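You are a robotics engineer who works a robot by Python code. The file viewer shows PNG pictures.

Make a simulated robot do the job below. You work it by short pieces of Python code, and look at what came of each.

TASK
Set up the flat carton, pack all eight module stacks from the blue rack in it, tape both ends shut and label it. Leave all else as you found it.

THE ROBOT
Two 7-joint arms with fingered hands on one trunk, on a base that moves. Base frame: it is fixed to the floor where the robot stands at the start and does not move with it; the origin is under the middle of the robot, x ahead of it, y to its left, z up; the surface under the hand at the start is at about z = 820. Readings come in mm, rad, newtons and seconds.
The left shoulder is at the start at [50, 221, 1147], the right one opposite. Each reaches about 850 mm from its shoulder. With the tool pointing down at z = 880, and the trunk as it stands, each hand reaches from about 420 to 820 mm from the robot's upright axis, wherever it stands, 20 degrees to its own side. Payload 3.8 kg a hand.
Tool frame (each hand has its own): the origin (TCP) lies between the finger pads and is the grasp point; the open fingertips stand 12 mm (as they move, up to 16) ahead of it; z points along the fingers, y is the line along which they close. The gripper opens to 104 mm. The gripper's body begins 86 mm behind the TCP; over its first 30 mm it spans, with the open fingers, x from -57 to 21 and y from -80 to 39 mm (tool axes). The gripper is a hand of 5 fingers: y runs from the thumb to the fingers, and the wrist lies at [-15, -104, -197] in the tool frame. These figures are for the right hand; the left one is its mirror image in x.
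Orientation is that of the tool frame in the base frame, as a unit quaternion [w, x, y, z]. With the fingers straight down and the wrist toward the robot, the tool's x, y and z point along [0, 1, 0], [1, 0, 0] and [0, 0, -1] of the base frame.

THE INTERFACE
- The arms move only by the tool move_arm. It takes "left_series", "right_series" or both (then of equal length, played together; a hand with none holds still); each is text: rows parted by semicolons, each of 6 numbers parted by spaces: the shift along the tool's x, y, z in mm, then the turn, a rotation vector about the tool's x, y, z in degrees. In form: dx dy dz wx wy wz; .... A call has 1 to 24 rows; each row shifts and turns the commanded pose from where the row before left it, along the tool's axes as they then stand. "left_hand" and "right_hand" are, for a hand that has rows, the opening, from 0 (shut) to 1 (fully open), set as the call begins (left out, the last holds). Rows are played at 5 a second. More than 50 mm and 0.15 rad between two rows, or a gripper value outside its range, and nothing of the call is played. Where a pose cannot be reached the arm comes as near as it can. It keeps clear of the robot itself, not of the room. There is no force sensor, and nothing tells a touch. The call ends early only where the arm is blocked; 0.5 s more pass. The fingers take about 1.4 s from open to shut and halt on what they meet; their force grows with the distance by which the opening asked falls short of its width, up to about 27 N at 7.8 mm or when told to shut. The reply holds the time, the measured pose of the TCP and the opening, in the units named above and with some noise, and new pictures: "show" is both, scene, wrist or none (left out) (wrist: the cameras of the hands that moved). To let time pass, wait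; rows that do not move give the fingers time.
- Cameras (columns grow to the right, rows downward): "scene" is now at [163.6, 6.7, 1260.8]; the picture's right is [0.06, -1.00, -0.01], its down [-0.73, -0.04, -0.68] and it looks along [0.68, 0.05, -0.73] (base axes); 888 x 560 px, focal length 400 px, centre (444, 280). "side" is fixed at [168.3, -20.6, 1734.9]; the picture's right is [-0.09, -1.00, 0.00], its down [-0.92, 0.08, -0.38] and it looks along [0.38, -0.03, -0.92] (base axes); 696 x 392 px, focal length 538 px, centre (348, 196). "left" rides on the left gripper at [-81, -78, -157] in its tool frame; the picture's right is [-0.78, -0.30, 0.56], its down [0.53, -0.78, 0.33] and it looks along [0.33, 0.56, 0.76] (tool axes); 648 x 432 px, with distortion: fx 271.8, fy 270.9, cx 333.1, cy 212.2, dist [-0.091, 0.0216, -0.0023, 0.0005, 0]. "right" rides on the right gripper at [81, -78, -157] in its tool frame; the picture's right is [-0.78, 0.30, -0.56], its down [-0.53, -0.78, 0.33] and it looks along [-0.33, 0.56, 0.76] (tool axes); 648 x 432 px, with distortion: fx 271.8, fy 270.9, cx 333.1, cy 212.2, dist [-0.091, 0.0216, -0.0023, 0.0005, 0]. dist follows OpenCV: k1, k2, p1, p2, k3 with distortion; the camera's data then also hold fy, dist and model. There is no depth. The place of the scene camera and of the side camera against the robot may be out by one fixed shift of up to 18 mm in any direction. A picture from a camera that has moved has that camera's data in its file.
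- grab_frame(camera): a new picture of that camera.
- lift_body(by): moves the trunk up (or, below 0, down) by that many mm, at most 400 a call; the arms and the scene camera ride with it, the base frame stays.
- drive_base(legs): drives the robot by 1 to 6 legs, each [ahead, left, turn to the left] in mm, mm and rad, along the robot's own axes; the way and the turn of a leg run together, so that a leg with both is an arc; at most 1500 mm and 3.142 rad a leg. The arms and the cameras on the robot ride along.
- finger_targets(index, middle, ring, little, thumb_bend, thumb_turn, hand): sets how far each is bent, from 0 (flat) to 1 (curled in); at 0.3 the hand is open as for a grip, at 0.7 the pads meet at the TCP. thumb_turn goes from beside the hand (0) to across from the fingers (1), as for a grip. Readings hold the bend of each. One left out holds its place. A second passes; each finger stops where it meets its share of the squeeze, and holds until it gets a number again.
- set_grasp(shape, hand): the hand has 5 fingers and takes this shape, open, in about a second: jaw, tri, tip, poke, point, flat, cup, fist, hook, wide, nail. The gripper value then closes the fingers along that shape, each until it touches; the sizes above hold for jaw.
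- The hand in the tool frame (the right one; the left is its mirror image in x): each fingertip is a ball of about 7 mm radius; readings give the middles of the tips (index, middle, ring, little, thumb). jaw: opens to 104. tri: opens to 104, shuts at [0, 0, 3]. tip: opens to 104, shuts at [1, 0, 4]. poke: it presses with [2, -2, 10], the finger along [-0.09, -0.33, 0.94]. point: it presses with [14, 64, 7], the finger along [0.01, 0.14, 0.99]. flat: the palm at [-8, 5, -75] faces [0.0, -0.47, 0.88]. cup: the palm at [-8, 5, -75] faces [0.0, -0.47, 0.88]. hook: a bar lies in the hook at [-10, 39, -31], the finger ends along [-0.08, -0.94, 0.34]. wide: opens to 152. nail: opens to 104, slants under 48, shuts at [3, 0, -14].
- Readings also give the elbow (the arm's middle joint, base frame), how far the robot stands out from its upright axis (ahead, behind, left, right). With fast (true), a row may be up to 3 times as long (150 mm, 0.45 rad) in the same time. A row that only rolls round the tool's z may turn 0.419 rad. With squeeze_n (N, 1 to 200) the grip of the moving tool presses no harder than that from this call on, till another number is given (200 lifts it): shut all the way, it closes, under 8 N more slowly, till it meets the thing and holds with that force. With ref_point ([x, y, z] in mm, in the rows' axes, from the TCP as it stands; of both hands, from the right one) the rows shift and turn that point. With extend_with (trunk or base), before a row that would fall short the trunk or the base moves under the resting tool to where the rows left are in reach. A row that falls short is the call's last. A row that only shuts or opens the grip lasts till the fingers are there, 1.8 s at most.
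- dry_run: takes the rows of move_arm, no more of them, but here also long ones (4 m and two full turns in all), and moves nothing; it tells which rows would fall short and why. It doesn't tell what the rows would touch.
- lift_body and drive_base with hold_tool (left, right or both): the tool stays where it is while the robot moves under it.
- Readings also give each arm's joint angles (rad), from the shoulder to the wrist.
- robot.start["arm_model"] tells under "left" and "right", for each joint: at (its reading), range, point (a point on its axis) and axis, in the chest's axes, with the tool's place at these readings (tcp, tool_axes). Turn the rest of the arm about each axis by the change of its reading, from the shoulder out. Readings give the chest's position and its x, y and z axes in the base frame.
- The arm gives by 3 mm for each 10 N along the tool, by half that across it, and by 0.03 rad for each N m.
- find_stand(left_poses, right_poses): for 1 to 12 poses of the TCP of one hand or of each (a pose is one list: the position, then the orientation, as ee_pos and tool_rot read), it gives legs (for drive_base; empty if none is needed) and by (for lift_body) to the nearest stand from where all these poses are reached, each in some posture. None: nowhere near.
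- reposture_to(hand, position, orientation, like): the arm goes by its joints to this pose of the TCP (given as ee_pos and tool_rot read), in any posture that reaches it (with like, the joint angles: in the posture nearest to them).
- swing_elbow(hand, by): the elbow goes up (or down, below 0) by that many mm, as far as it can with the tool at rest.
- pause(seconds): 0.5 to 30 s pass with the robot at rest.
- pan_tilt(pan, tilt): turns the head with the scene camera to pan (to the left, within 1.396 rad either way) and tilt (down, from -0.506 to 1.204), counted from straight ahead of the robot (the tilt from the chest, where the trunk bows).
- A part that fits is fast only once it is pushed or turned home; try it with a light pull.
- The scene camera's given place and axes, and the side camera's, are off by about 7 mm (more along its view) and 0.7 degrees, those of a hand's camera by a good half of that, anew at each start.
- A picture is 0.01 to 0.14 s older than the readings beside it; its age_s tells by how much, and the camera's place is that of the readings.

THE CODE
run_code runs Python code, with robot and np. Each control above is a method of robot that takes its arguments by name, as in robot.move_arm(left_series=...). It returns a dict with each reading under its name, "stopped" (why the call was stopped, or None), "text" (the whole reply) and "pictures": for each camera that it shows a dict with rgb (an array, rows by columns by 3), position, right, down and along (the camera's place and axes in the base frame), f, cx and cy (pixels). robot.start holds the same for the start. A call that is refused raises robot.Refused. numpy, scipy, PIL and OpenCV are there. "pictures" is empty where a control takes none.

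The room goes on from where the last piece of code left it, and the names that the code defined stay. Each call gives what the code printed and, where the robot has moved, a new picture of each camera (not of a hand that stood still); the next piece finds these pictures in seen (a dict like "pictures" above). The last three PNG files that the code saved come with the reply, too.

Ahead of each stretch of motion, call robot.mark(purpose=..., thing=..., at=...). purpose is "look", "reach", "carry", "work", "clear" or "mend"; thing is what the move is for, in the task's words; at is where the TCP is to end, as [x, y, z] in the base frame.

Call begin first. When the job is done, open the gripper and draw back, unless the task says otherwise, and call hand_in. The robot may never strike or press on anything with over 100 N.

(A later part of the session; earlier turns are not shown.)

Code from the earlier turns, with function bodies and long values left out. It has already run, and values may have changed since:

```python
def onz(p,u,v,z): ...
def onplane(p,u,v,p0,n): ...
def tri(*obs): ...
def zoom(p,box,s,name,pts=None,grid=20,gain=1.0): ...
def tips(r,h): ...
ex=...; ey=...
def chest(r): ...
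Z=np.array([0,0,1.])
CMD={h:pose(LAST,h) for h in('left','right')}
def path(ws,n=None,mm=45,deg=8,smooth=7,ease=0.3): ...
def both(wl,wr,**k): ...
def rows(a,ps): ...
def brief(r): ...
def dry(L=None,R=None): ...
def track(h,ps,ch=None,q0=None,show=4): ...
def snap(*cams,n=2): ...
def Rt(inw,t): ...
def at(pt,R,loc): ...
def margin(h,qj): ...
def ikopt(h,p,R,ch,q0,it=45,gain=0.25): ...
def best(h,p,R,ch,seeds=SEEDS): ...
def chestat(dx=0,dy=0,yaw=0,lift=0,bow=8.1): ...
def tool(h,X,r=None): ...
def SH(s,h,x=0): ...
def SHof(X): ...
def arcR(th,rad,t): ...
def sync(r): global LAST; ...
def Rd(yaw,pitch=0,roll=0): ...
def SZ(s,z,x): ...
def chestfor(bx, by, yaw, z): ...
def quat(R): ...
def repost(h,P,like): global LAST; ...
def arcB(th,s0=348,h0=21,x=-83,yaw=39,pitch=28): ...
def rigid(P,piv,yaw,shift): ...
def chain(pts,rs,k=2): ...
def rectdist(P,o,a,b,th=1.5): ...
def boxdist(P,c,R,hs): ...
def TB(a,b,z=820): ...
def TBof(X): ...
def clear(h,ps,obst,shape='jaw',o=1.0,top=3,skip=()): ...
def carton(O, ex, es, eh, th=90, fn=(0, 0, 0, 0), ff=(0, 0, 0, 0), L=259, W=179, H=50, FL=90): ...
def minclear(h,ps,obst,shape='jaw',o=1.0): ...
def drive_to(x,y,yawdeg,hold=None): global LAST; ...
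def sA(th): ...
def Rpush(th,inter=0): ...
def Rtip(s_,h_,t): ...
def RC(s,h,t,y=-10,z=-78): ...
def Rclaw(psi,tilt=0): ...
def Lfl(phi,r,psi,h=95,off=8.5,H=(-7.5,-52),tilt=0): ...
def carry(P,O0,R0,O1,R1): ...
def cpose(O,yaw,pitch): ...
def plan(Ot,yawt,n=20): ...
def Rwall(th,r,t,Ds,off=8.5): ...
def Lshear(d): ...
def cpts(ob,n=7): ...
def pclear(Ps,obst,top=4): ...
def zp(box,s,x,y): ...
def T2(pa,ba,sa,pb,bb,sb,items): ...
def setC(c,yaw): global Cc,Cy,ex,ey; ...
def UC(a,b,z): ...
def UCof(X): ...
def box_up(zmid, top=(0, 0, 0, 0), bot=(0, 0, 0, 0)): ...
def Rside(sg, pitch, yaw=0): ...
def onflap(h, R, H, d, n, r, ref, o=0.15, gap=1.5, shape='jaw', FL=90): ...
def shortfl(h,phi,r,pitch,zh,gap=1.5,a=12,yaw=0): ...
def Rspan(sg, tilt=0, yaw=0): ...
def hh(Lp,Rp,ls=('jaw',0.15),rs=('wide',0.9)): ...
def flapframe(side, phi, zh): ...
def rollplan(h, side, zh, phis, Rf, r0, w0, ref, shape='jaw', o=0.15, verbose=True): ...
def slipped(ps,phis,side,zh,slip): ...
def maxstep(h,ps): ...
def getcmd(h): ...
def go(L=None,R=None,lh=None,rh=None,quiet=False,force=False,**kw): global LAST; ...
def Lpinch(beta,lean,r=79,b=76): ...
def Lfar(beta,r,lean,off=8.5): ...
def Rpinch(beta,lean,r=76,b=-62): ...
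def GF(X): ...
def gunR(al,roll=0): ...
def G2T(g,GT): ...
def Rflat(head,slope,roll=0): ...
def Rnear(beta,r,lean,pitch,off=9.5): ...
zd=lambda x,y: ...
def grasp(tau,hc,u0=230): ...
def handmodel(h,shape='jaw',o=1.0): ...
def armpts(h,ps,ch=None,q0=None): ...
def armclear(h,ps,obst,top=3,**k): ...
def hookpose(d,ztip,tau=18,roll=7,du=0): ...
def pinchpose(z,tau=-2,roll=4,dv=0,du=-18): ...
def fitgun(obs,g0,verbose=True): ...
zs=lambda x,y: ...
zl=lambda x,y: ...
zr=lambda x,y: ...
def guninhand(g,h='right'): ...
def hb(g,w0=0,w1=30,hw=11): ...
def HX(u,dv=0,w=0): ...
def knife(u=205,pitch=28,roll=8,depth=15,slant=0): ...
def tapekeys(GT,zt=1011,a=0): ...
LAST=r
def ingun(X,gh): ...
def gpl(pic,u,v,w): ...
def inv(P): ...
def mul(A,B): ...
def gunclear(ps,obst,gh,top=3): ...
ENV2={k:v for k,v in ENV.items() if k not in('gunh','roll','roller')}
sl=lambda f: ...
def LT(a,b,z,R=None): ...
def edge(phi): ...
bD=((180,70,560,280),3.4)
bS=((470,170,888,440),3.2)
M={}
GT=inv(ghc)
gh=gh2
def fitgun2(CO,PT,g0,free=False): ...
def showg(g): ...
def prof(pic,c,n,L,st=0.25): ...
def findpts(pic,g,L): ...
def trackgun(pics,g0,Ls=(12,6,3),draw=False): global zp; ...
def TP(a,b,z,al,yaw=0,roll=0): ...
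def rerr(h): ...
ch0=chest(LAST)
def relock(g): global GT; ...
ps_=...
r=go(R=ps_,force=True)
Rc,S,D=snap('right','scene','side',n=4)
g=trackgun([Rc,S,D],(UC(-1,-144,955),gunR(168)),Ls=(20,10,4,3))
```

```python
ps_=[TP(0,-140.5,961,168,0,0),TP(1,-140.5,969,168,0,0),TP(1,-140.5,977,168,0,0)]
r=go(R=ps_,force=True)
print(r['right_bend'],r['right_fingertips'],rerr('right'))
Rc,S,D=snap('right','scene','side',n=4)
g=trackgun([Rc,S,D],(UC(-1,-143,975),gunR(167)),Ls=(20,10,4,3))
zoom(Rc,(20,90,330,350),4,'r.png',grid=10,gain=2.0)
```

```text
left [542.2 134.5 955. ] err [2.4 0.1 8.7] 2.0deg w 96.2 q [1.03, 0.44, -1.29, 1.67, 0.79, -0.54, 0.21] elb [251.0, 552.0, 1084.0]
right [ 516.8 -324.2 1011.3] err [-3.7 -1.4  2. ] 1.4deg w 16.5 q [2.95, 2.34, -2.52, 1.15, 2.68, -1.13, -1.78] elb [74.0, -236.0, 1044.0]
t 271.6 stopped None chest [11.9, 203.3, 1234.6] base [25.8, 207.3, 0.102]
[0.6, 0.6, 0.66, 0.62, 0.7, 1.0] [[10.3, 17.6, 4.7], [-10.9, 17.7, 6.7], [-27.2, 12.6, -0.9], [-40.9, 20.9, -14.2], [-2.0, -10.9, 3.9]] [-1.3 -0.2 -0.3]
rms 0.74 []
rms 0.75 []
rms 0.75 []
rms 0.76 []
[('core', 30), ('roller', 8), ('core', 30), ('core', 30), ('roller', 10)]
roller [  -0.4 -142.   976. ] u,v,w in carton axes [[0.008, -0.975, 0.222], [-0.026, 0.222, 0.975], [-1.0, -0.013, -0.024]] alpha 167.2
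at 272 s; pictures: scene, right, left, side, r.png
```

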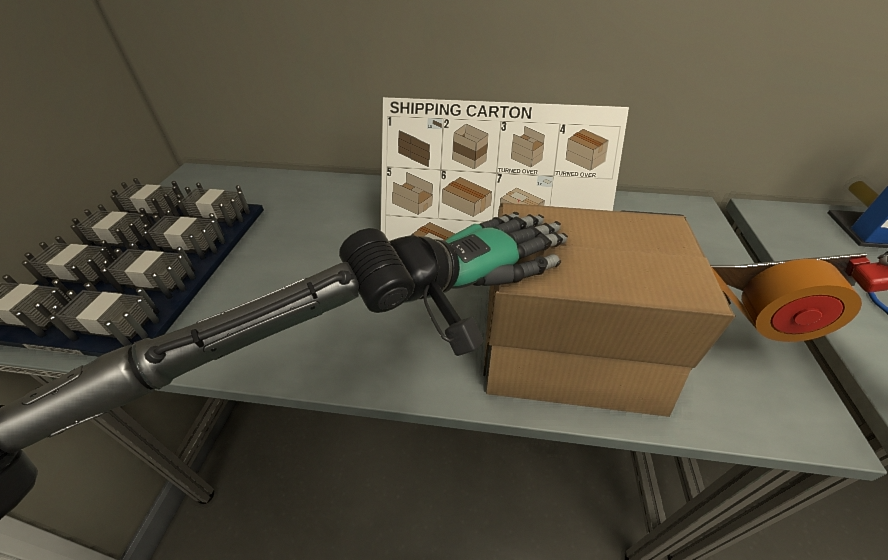

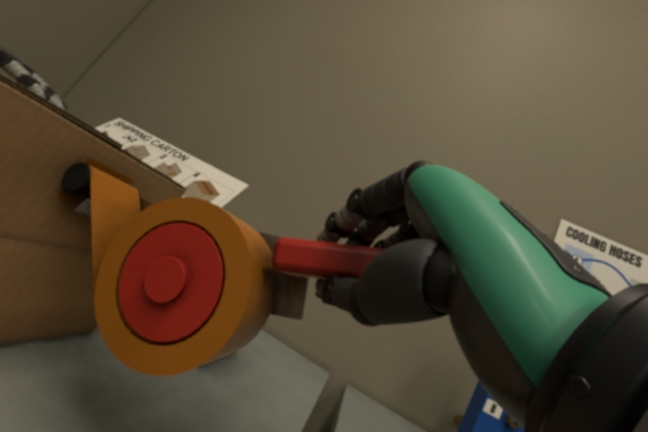

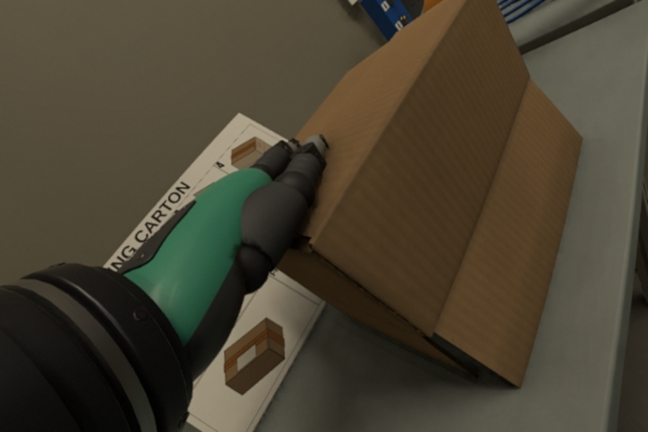

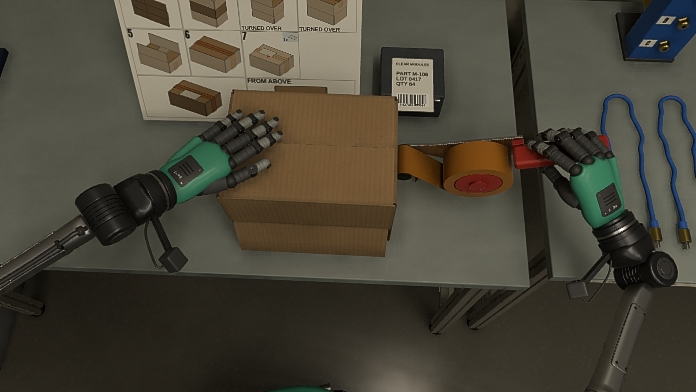

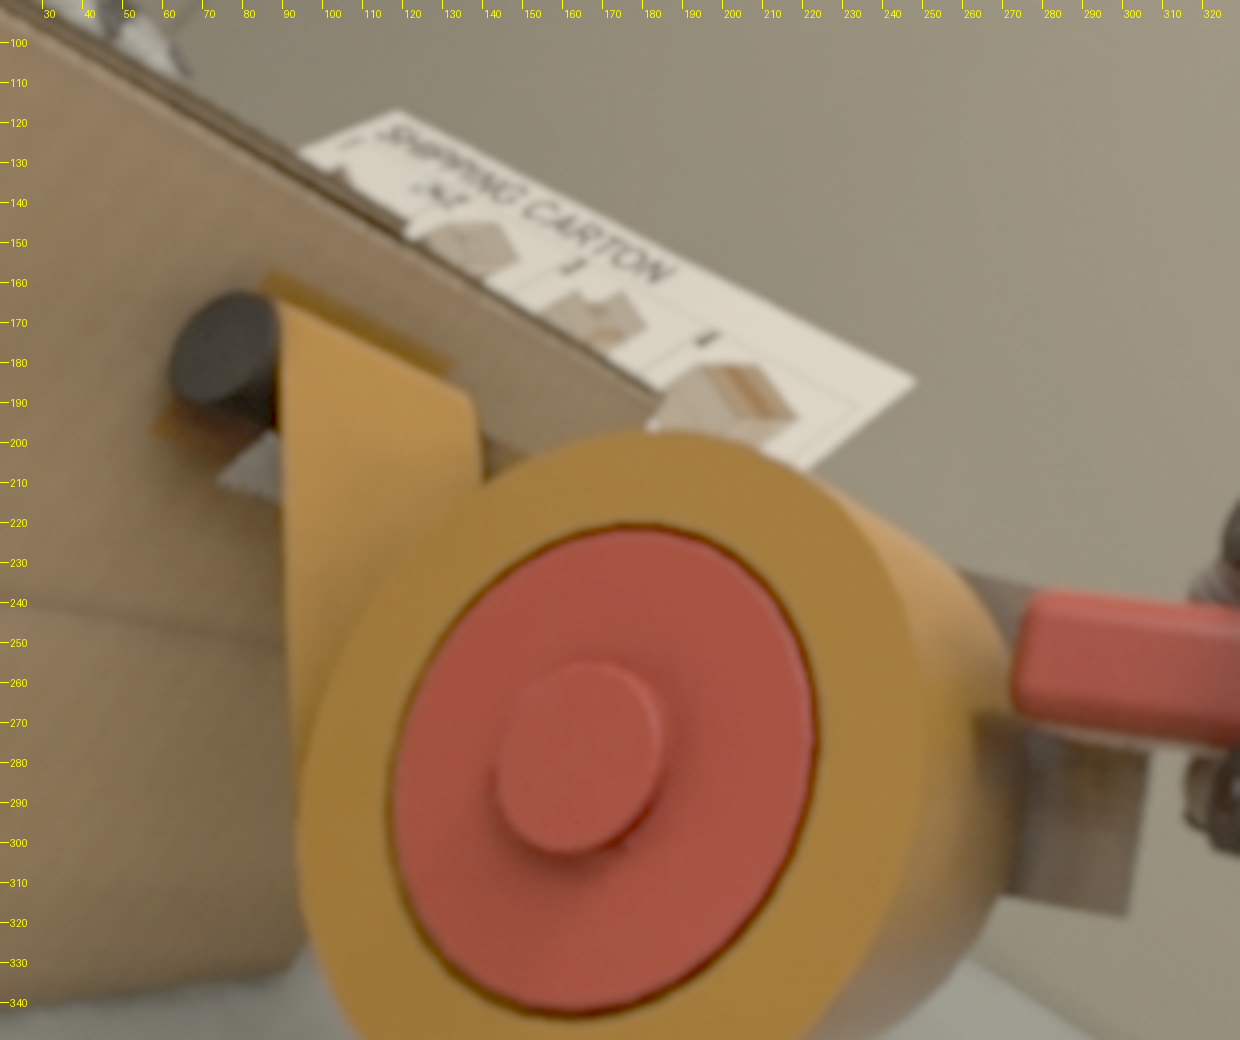

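```python
zoom(D,*bD,'d.png',grid=10,gain=1.4)
zoom(S,*bS,'s.png',grid=10,gain=1.4)
zoom(Rc,(0,60,260,340),4,'r.png',grid=10,gain=2.0)
for q in((152,432),(268,268),(455,368),(30,605),(280,648)): print(UCof(onplane(Rc,*zp((20,90,330,350),4,*q),UC(0,-130,0),ey)))
```

```text
[ -19.3 -130.   954.6]
[ -20.8 -130.   992.9]
[  26.9 -130.   992.5]
[ -17.8 -130.   915.9]
[  31.6 -130.   916.7]
at 272 s; pictures: d.png, s.png, r.png
```

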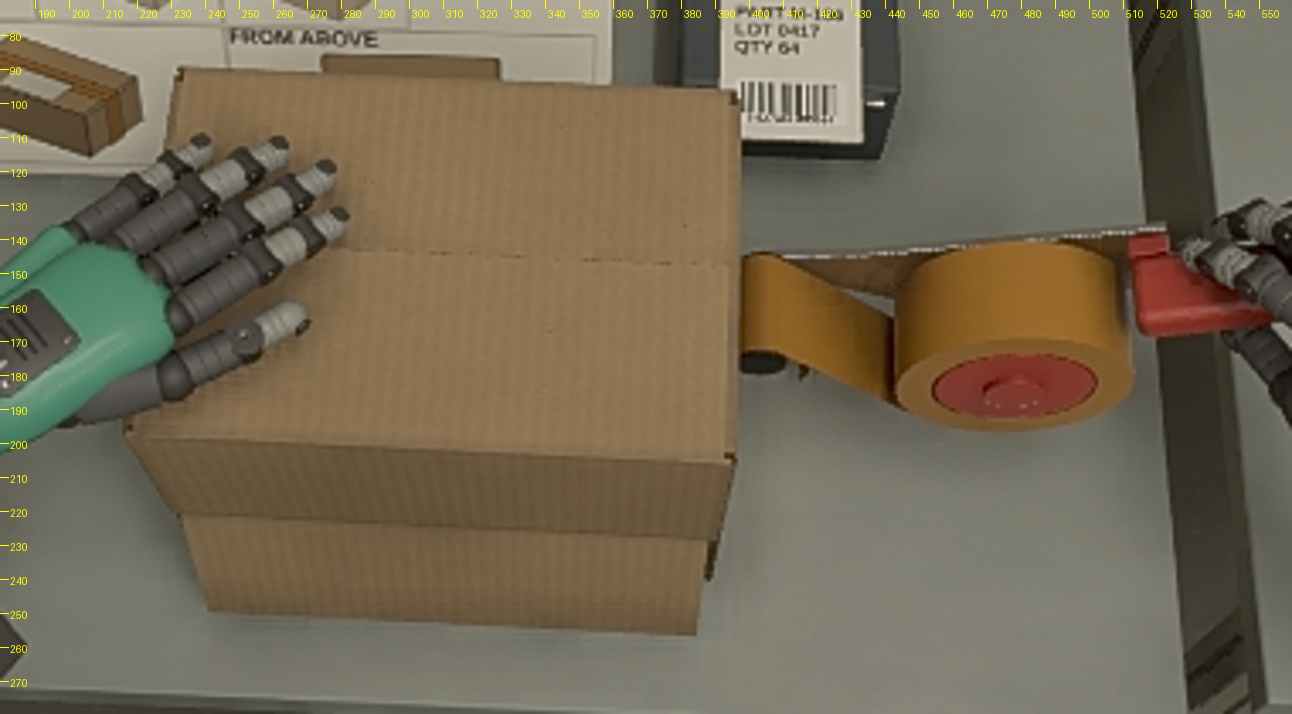

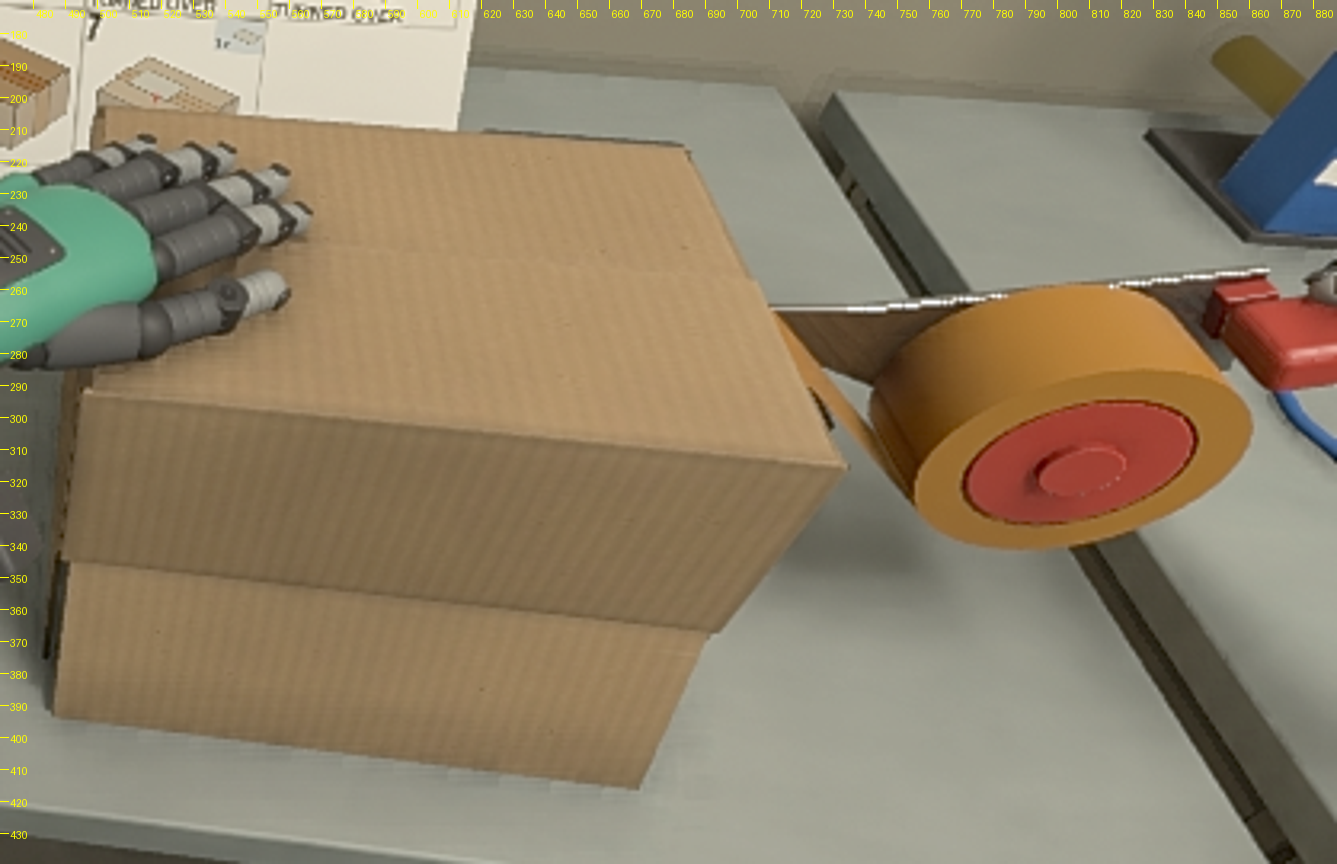

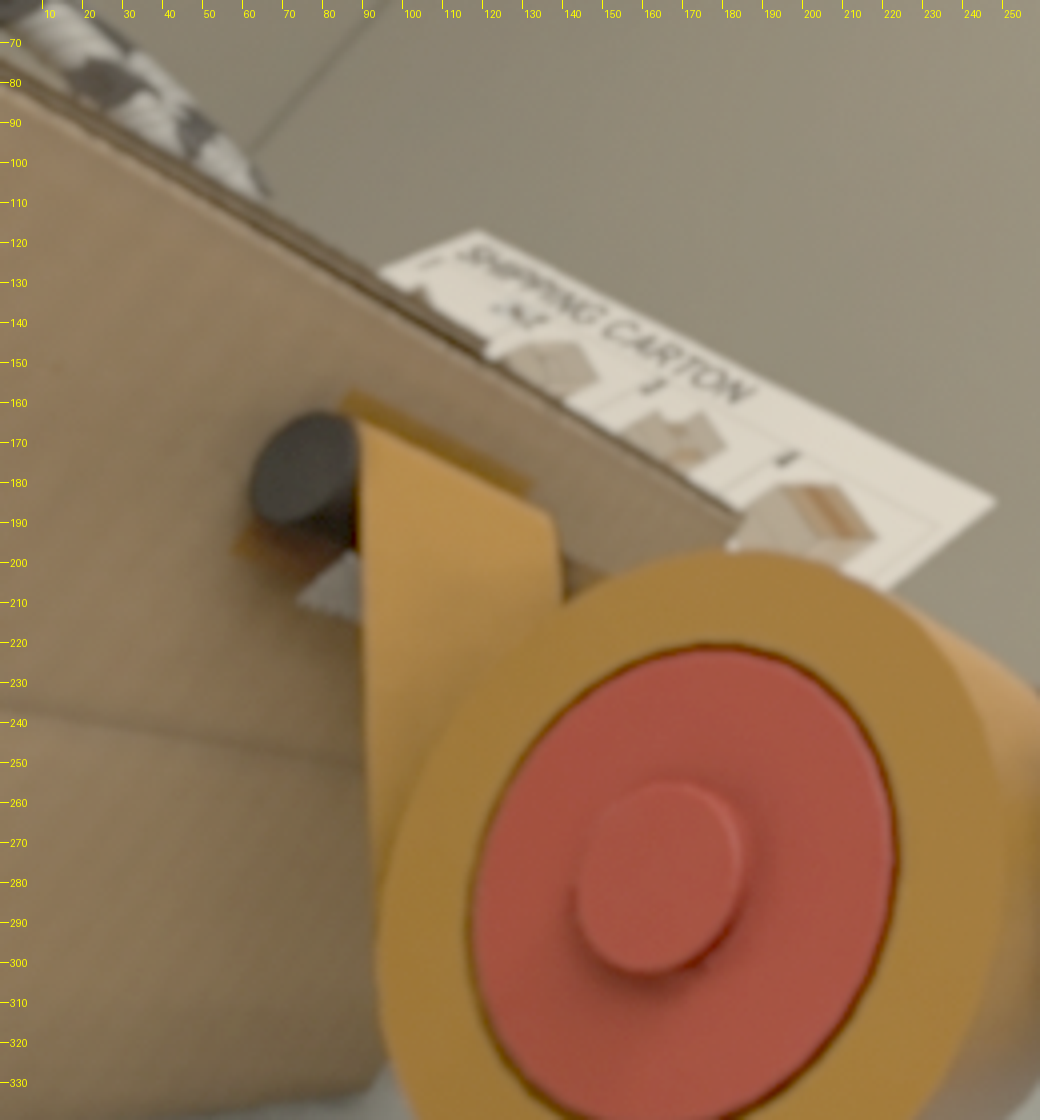

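```python
for nm,obs_ in dict(hingeR=[(D,bD,737,460),(S,bS,847,466)],hingeL=[(D,bD,124,432),(S,bS,82,390)],seamR=[(D,bD,732,263),(S,bS,757,281)],
   farR=[(D,bD,736,91),(S,bS,690,149)],farL=[(D,bD,180,68),(S,bS,97,107)],lowR=[(D,bD,716,541),(S,bS,718,633)],lowL=[(D,bD,178,514),(S,bS,62,560)],footR=[(D,bD,696,635),(S,bS,639,789)],footL=[(D,bD,208,610),(S,bS,53,716)]).items():
    X,e=tri(*[(p_,*zp(*b_,x,y)) for p_,b_,x,y in obs_]); print(nm,UCof(X),e, (UCof(M[nm]).round(1) if nm in M else ''))
print([UCof(t).round(1) for t in tips(r,'left')])
```

```text
hingeR [ -87.2 -127.6 1007.6] [0.2, 0.2] [ -91.6 -131.4 1008.6]
hingeL [ -91.6  135.1 1011.2] [0.0, 0.0] [ -93.2  129.5 1013.1]
seamR [   4.1 -122.8 1013.2] [0.3, 0.3] [  -3.  -126.9 1025.3]
farR [  94.4 -122.1 1012.5] [0.1, 0.1] [  90.9 -129.2 1011.7]
farL [  93.4  138.3 1010.6] [0.7, 0.7] [  94.3  131.  1008.9]
lowR [ -89.4 -125.5  908.2] [0.4, 0.4] [ -92.2 -130.8  907.5]
lowL [-90.1 134.2 906. ] [1.0, 1.0] [-89.8 128.7 904.8]
footR [-111.2 -122.2  821.1] [0.0, 0.0] 
footL [-113.1  131.4  821.5] [0.1, 0.1] 
[array([  12.3,   56.1, 1017.2]), array([  36.1,   62.9, 1018.1]), array([  44.5,   85.2, 1022.3]), array([  41.3,  119. , 1024.8]), array([ -35.5,   69.4, 1019.9])]
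at 272 s; pictures: none, as the robot has not moved
```

```python
c_=UC(1.3,6,0); setC(c_[:2],-7.7); print(Cc)
G=mul(CMD['right'],inv(GT)); print('cmd now',UCof(G[0]))
ps_=[TP(0,-146.5,z_,168) for z_ in(987,998,1008)]
for i in range(1,13):
    f=i/12; nrm=np.radians(180-90*f); al=168-93*f; back=7*f
    n_=np.array([np.cos(nrm),np.sin(nrm)]); t_=np.array([np.sin(nrm),-np.cos(nrm)])
    c2=np.array([-130.5,1010])+n_*(16-0.5*f)-t_*back*0.6
    ps_.append(TP(0,c2[0],c2[1],al,2.5*f*0,0))
ps_+=[TP(0,-126,1025.5,75)]
print(maxstep('right',ps_)); print(robot.dry_run(right_series=rows(CMD['right'],ps_))['text'].split('\n')[0])
print(track('right',ps_,show=4)[1:])
```

```text
[557.9  17.7   0. ]
cmd now [  -1.5 -146.5  977. ]
(np.float64(30.5), np.float64(7.8))
every row is in reach
right 0 [ 523.4 -323.1 1019.3] [2.93, 2.32, -2.53, 1.19, 2.71, -1.1, -1.76] e 3 1 elb [  71. -239. 1045.] wr [ 330. -437. 1001.]
right 4 [ 525.6 -307.1 1097. ] [2.75, 2.21, -2.34, 1.46, 2.55, -0.96, -1.64] e 0 0 elb [  51. -263. 1082.] wr [ 336. -425. 1115.]
right 8 [ 535.2 -236.  1184. ] [2.33, 1.99, -1.93, 1.86, 2.11, -0.76, -1.32] e 0 0 elb [  40. -296. 1164.] wr [ 350. -325. 1272.]
right 12 [ 549.4 -131.2 1222.4] [2.11, 1.68, -1.63, 2.13, 1.44, -0.94, -0.78] e 0 0 elb [ 105. -304. 1230.] wr [ 372. -159. 1356.]
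right 15 [ 558.1  -66.5 1219.4] [2.06, 1.41, -1.6, 2.18, 1.18, -1.16, -0.6] e 0 0 elb [ 173. -287. 1263.] wr [ 386.  -57. 1362.]
(np.float64(0.9789810635138525), np.float64(0.040000000000000036))
at 272 s; pictures: scene, side
```

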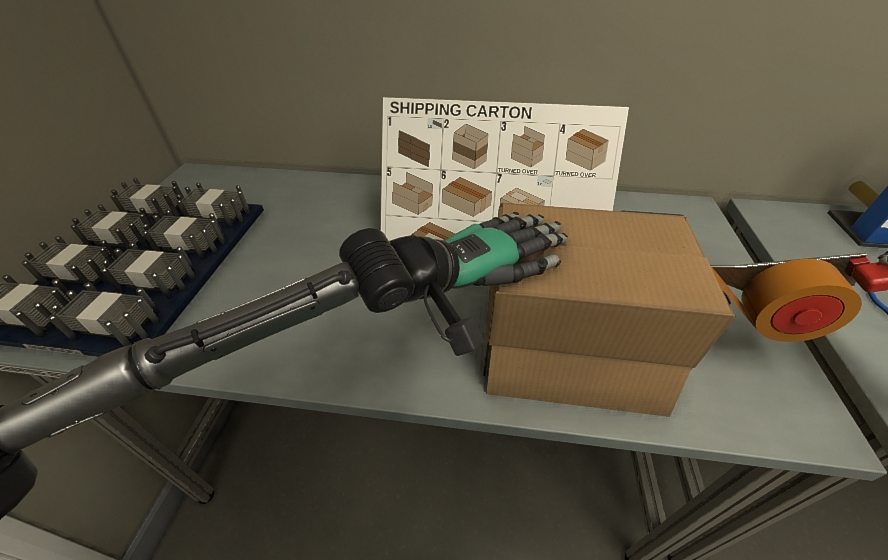

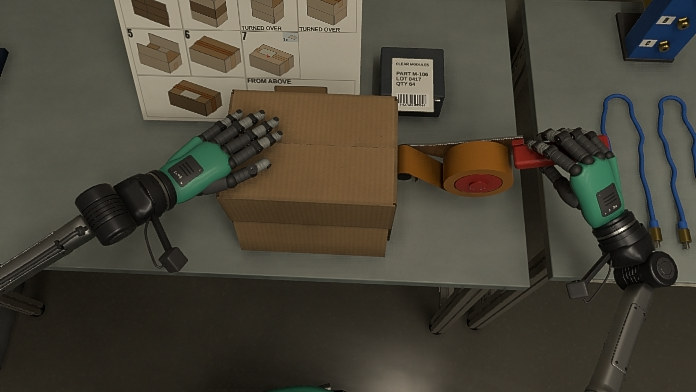

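```python
robot.mark(purpose='work',thing='tape on the carton bottom',at=ps_[-1][0].round().tolist())
r=go(R=ps_,force=True)
print(r['right_bend'],r['right_fingertips'],rerr('right'))
Rc,S,D=snap('right','scene','side',n=4)
g=trackgun([Rc,S,D],(UC(0,-120,1025),gunR(78)),Ls=(20,10,4,3))
zoom(Rc,(0,60,330,350),4,'r.png',grid=10,gain=2.0)
zoom(S,(600,100,888,380),4,'s.png',grid=10,gain=1.4)
zoom(D,(300,90,500,240),6,'d.png',grid=10,gain=1.4)
```

```text
left [542.4 135.3 953.9] err [2.6 0.9 7.6] 1.6deg w 0.0 q [1.04, 0.44, -1.29, 1.67, 0.79, -0.55, 0.21] elb [250.0, 551.0, 1088.0]
right [ 555.1  -62.5 1228.5] err [-3.   4.   9.1] 1.3deg w 16.7 q [2.15, 1.41, -1.68, 2.19, 1.18, -1.15, -0.58] elb [172.0, -285.0, 1271.0]
t 275.3 stopped None chest [11.0, 205.9, 1236.2] base [25.8, 207.3, 0.104]
[0.58, 0.6, 0.7, 0.71, 0.7, 1.0] [[10.0, 21.1, 5.1], [-11.2, 17.9, 5.9], [-26.8, 9.7, -2.4], [-41.5, 12.2, -16.4], [0.9, -9.0, 2.4]] [ 0.2 -1.2  0.1]
rms 1.87 []
rms 1.19 []
rms 0.96 []
rms 0.78 []
[('core', 30), ('core', 30), ('core', 3), ('roller', 9)]
roller [   7.3 -123.6 1021.4] u,v,w in carton axes [[-0.01, 0.364, 0.931], [0.09, 0.928, -0.361], [-0.996, 0.08, -0.042]] alpha 68.7
at 275 s; pictures: scene, right, left, side, r.png, s.png, d.png
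```

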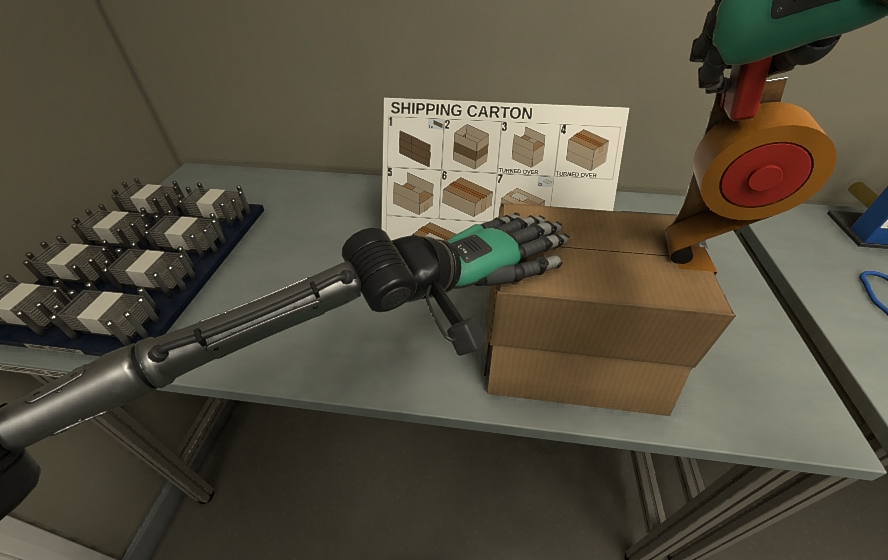

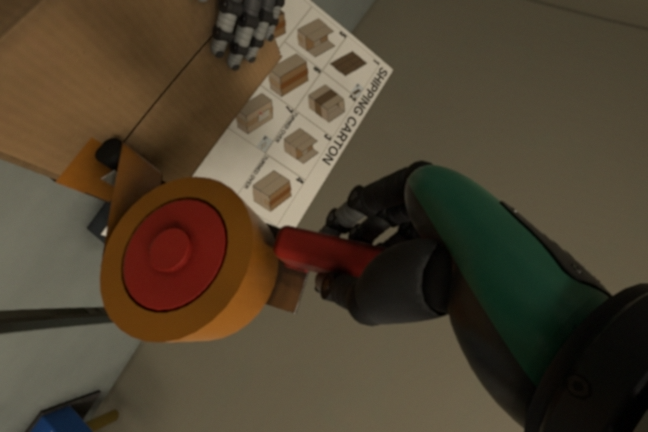

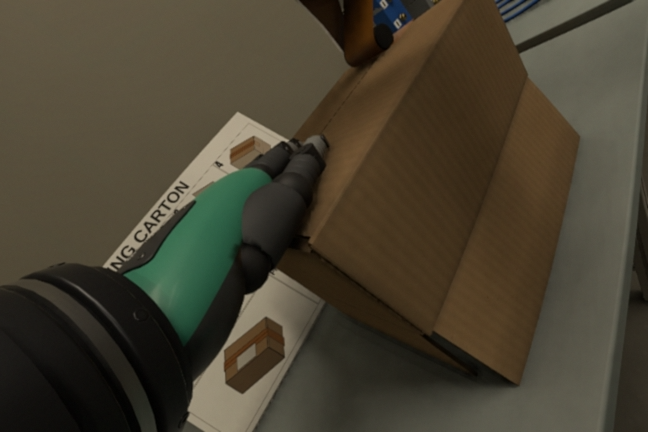

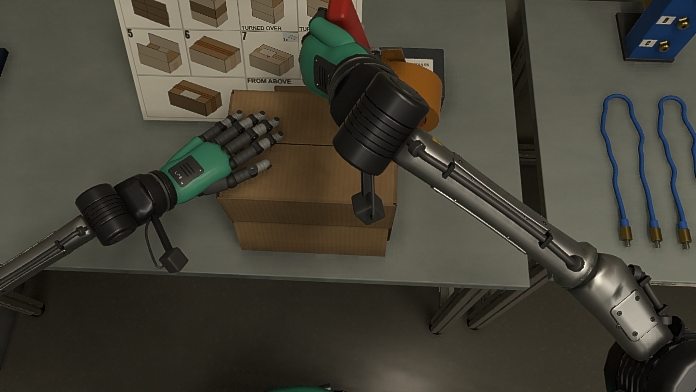

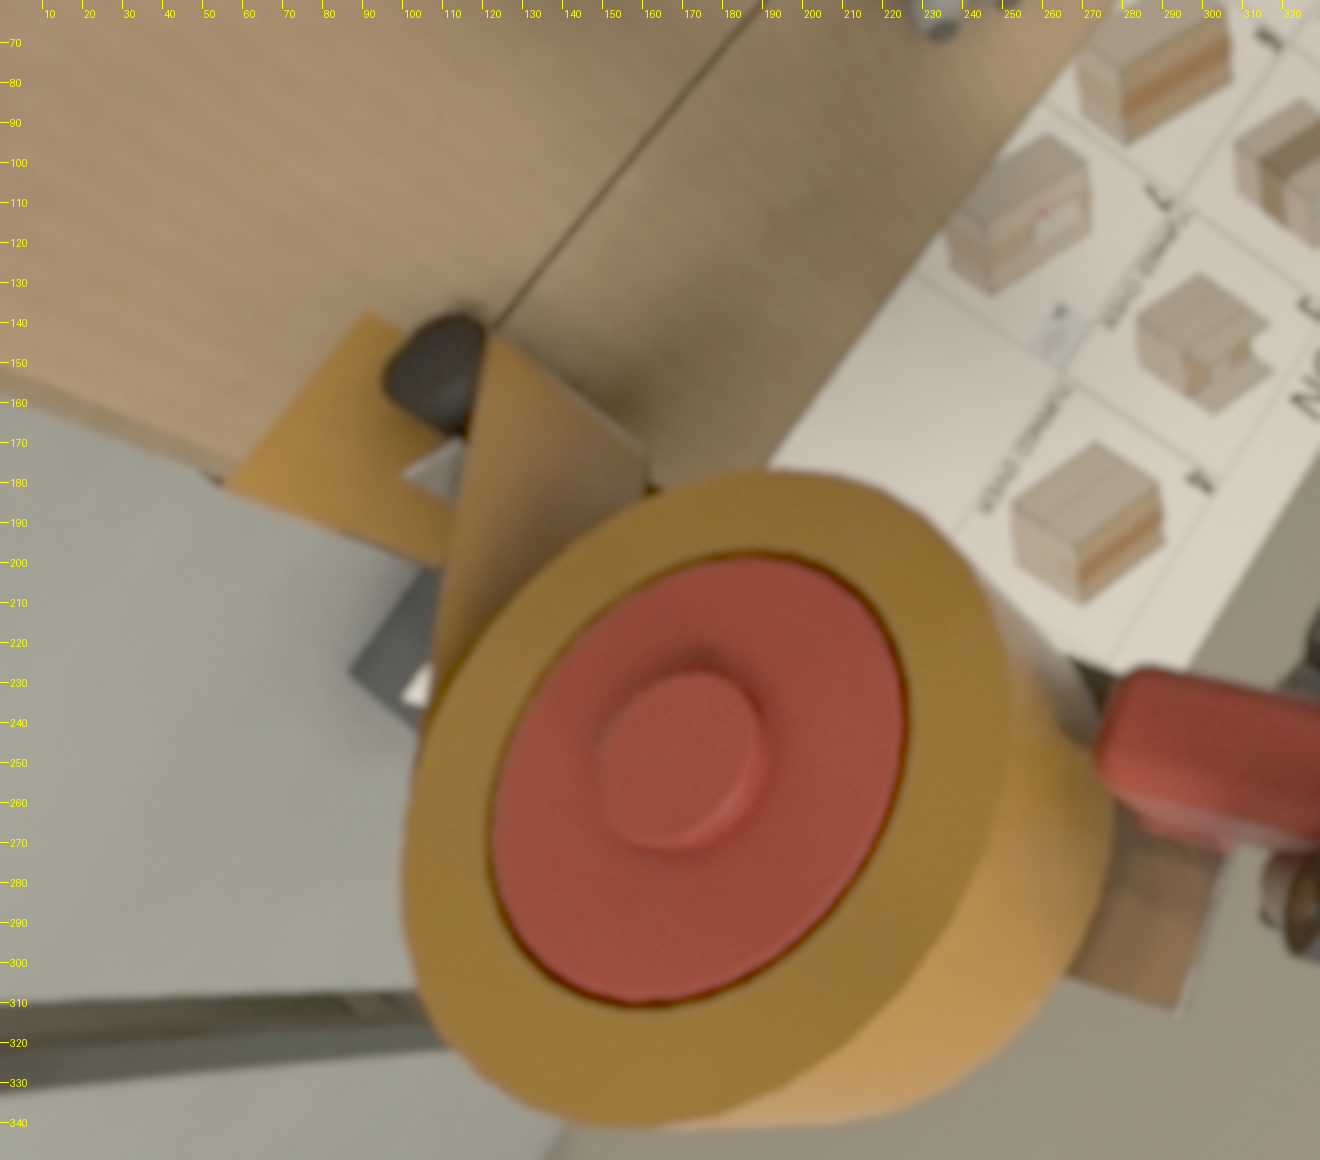

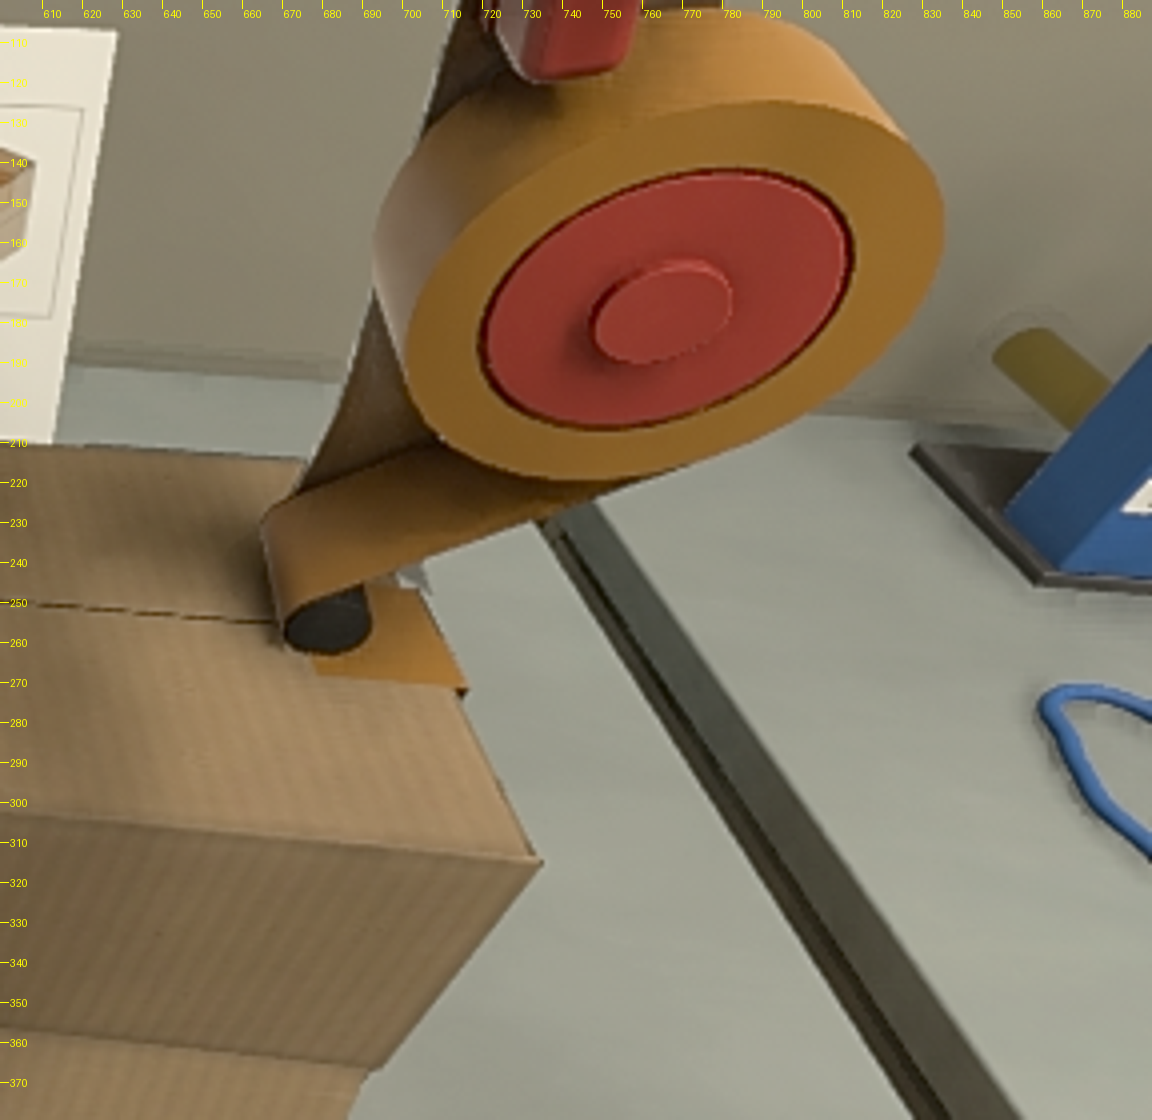

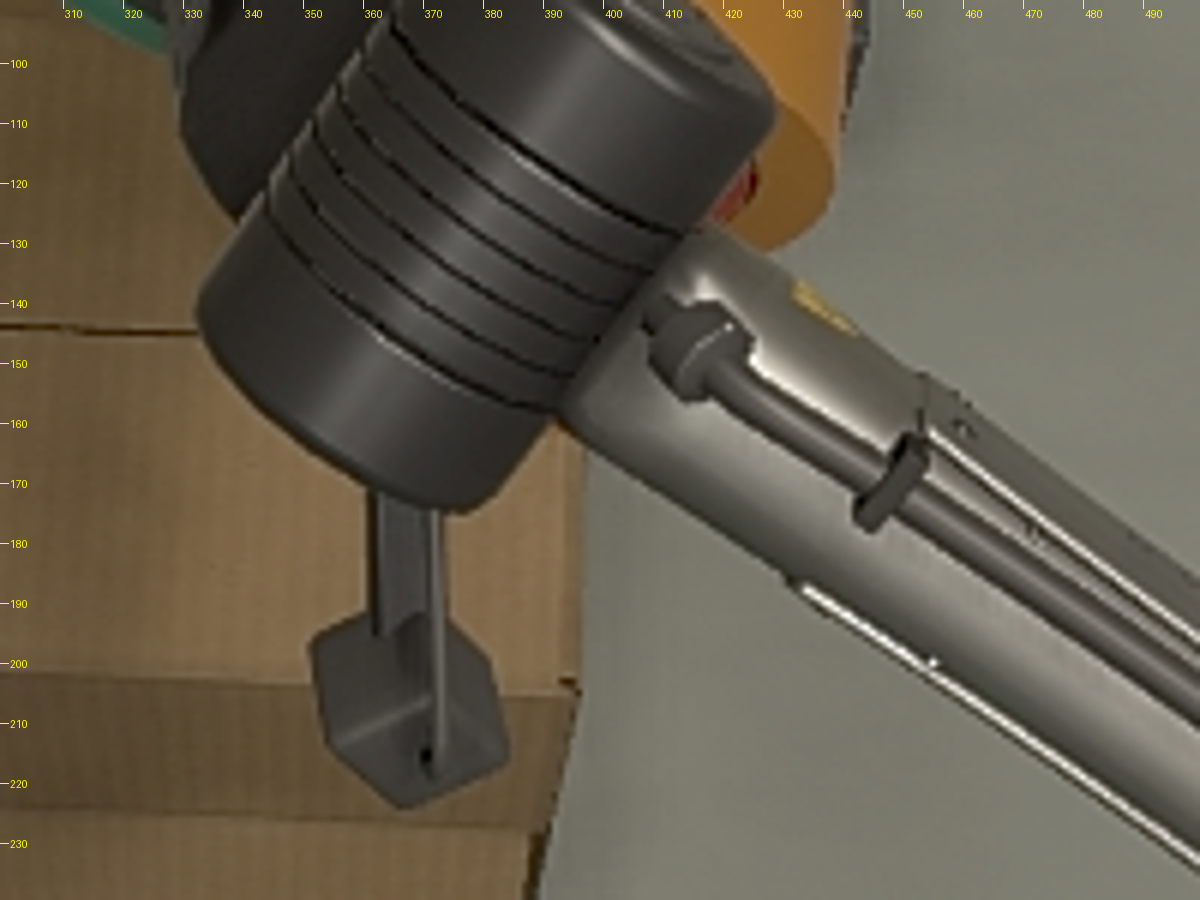

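```python
X,e=tri((Rc,*zp((0,60,330,350),4,440,358)),(S,*zp((600,100,888,380),4,328,625))); print('roller face',UCof(X),e)
g=trackgun([Rc,S],(X+ex*26,gunR(78)),Ls=(20,10,4,3))
for q in((313,674),(468,689),(418,589)): print(UCof(onz(S,*zp((600,100,888,380),4,*q),1013)))
print('seam',UCof(onz(S,*zp((600,100,888,380),4,270,622),1012)),UCof(onz(Rc,*zp((0,60,330,350),4,500,322),1012)),UCof(onz(Rc,*zp((0,60,330,350),4,750,8),1012)))
for q in((365,310),(222,487)): print(UCof(onz(Rc,*zp((0,60,330,350),4,*q),1013)))
```

```text
roller face [ -13.3  -90.9 1024.3] [0.1, 0.1]
rms 0.36 []
rms 0.27 []
rms 0.27 []
rms 0.27 []
[('core', 30), ('core', 30), ('roller', 8)]
roller [  11.3  -93.7 1026.3] u,v,w in carton axes [[-0.051, 0.119, 0.992], [0.088, 0.99, -0.114], [-0.995, 0.081, -0.061]] alpha 83.2
[ -23.7  -88.2 1013. ]
[ -24.4 -132.7 1013. ]
[  23.7 -132.9 1013. ]
seam [   1.3  -82.1 1012. ] [   0.9  -77.6 1012. ] [  -0.9   16.1 1012. ]
[ -23.5  -90.6 1013. ]
[ -23.5 -134.1 1013. ]
at 275 s; pictures: none, as the robot has not moved
```

```python
relock(g)
ps_=[TP(9,-86,1028,82,-4,-3),TP(6,-70,1029,80,-3,-2),TP(3,-50,1029.5,78,-1.5,-1),TP(1,-28,1029.5,76,0,0),TP(0,-5,1029.5,75,0,0),TP(0,14,1029.5,75,0,0),TP(0,24,1029.5,75,0,0)]
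hh([CMD['left']],ps_,('flat',1),('jaw',0.3))
r=go(R=ps_)
print(r['right_bend'],r['right_fingertips'],rerr('right'))
Rc,S,D,Lc=snap('right','scene','side','left',n=4)
g=trackgun([Rc,S],(UC(0,20,1026),gunR(75)),Ls=(24,12,6,3))
zoom(Rc,(0,0,330,350),3.5,'r.png',grid=10,gain=2.0)
zoom(S,(470,100,800,380),4,'s.png',grid=10,gain=1.4)
```

```text
hand-hand (157, 'wrist', 'idx', 6)
left [542.7 135.1 954. ] err [2.9 0.7 7.7] 1.7deg w 96.2 q [1.04, 0.44, -1.29, 1.67, 0.79, -0.55, 0.21] elb [251.0, 550.0, 1084.0]
right [ 575.9   81.3 1224.4] err [-1.4  3.3  5.7] 0.7deg w 16.7 q [2.18, 0.88, -1.76, 2.0, 1.2, -1.28, -0.39] elb [276.0, -193.0, 1338.0]
t 277.2 stopped None chest [11.5, 204.3, 1236.1] base [25.8, 207.3, 0.102]
[0.58, 0.6, 0.7, 0.71, 0.7, 1.0] [[10.9, 20.1, 5.2], [-11.2, 17.9, 5.9], [-26.8, 9.7, -2.4], [-40.4, 12.2, -18.0], [0.5, -10.3, 3.4]] [-0.5 -0.4 -0.2]
rms 1.88 []
rms 0.58 []
rms 0.59 []
rms 0.58 []
[('core', 30), ('roller', 4), ('core', 30), ('roller', 10)]
roller [  -3.7   16.4 1024.9] u,v,w in carton axes [[0.032, 0.28, 0.959], [-0.016, 0.96, -0.279], [-0.999, -0.007, 0.036]] alpha 73.7
at 277 s; pictures: scene, right, left, side, r.png, s.png
```

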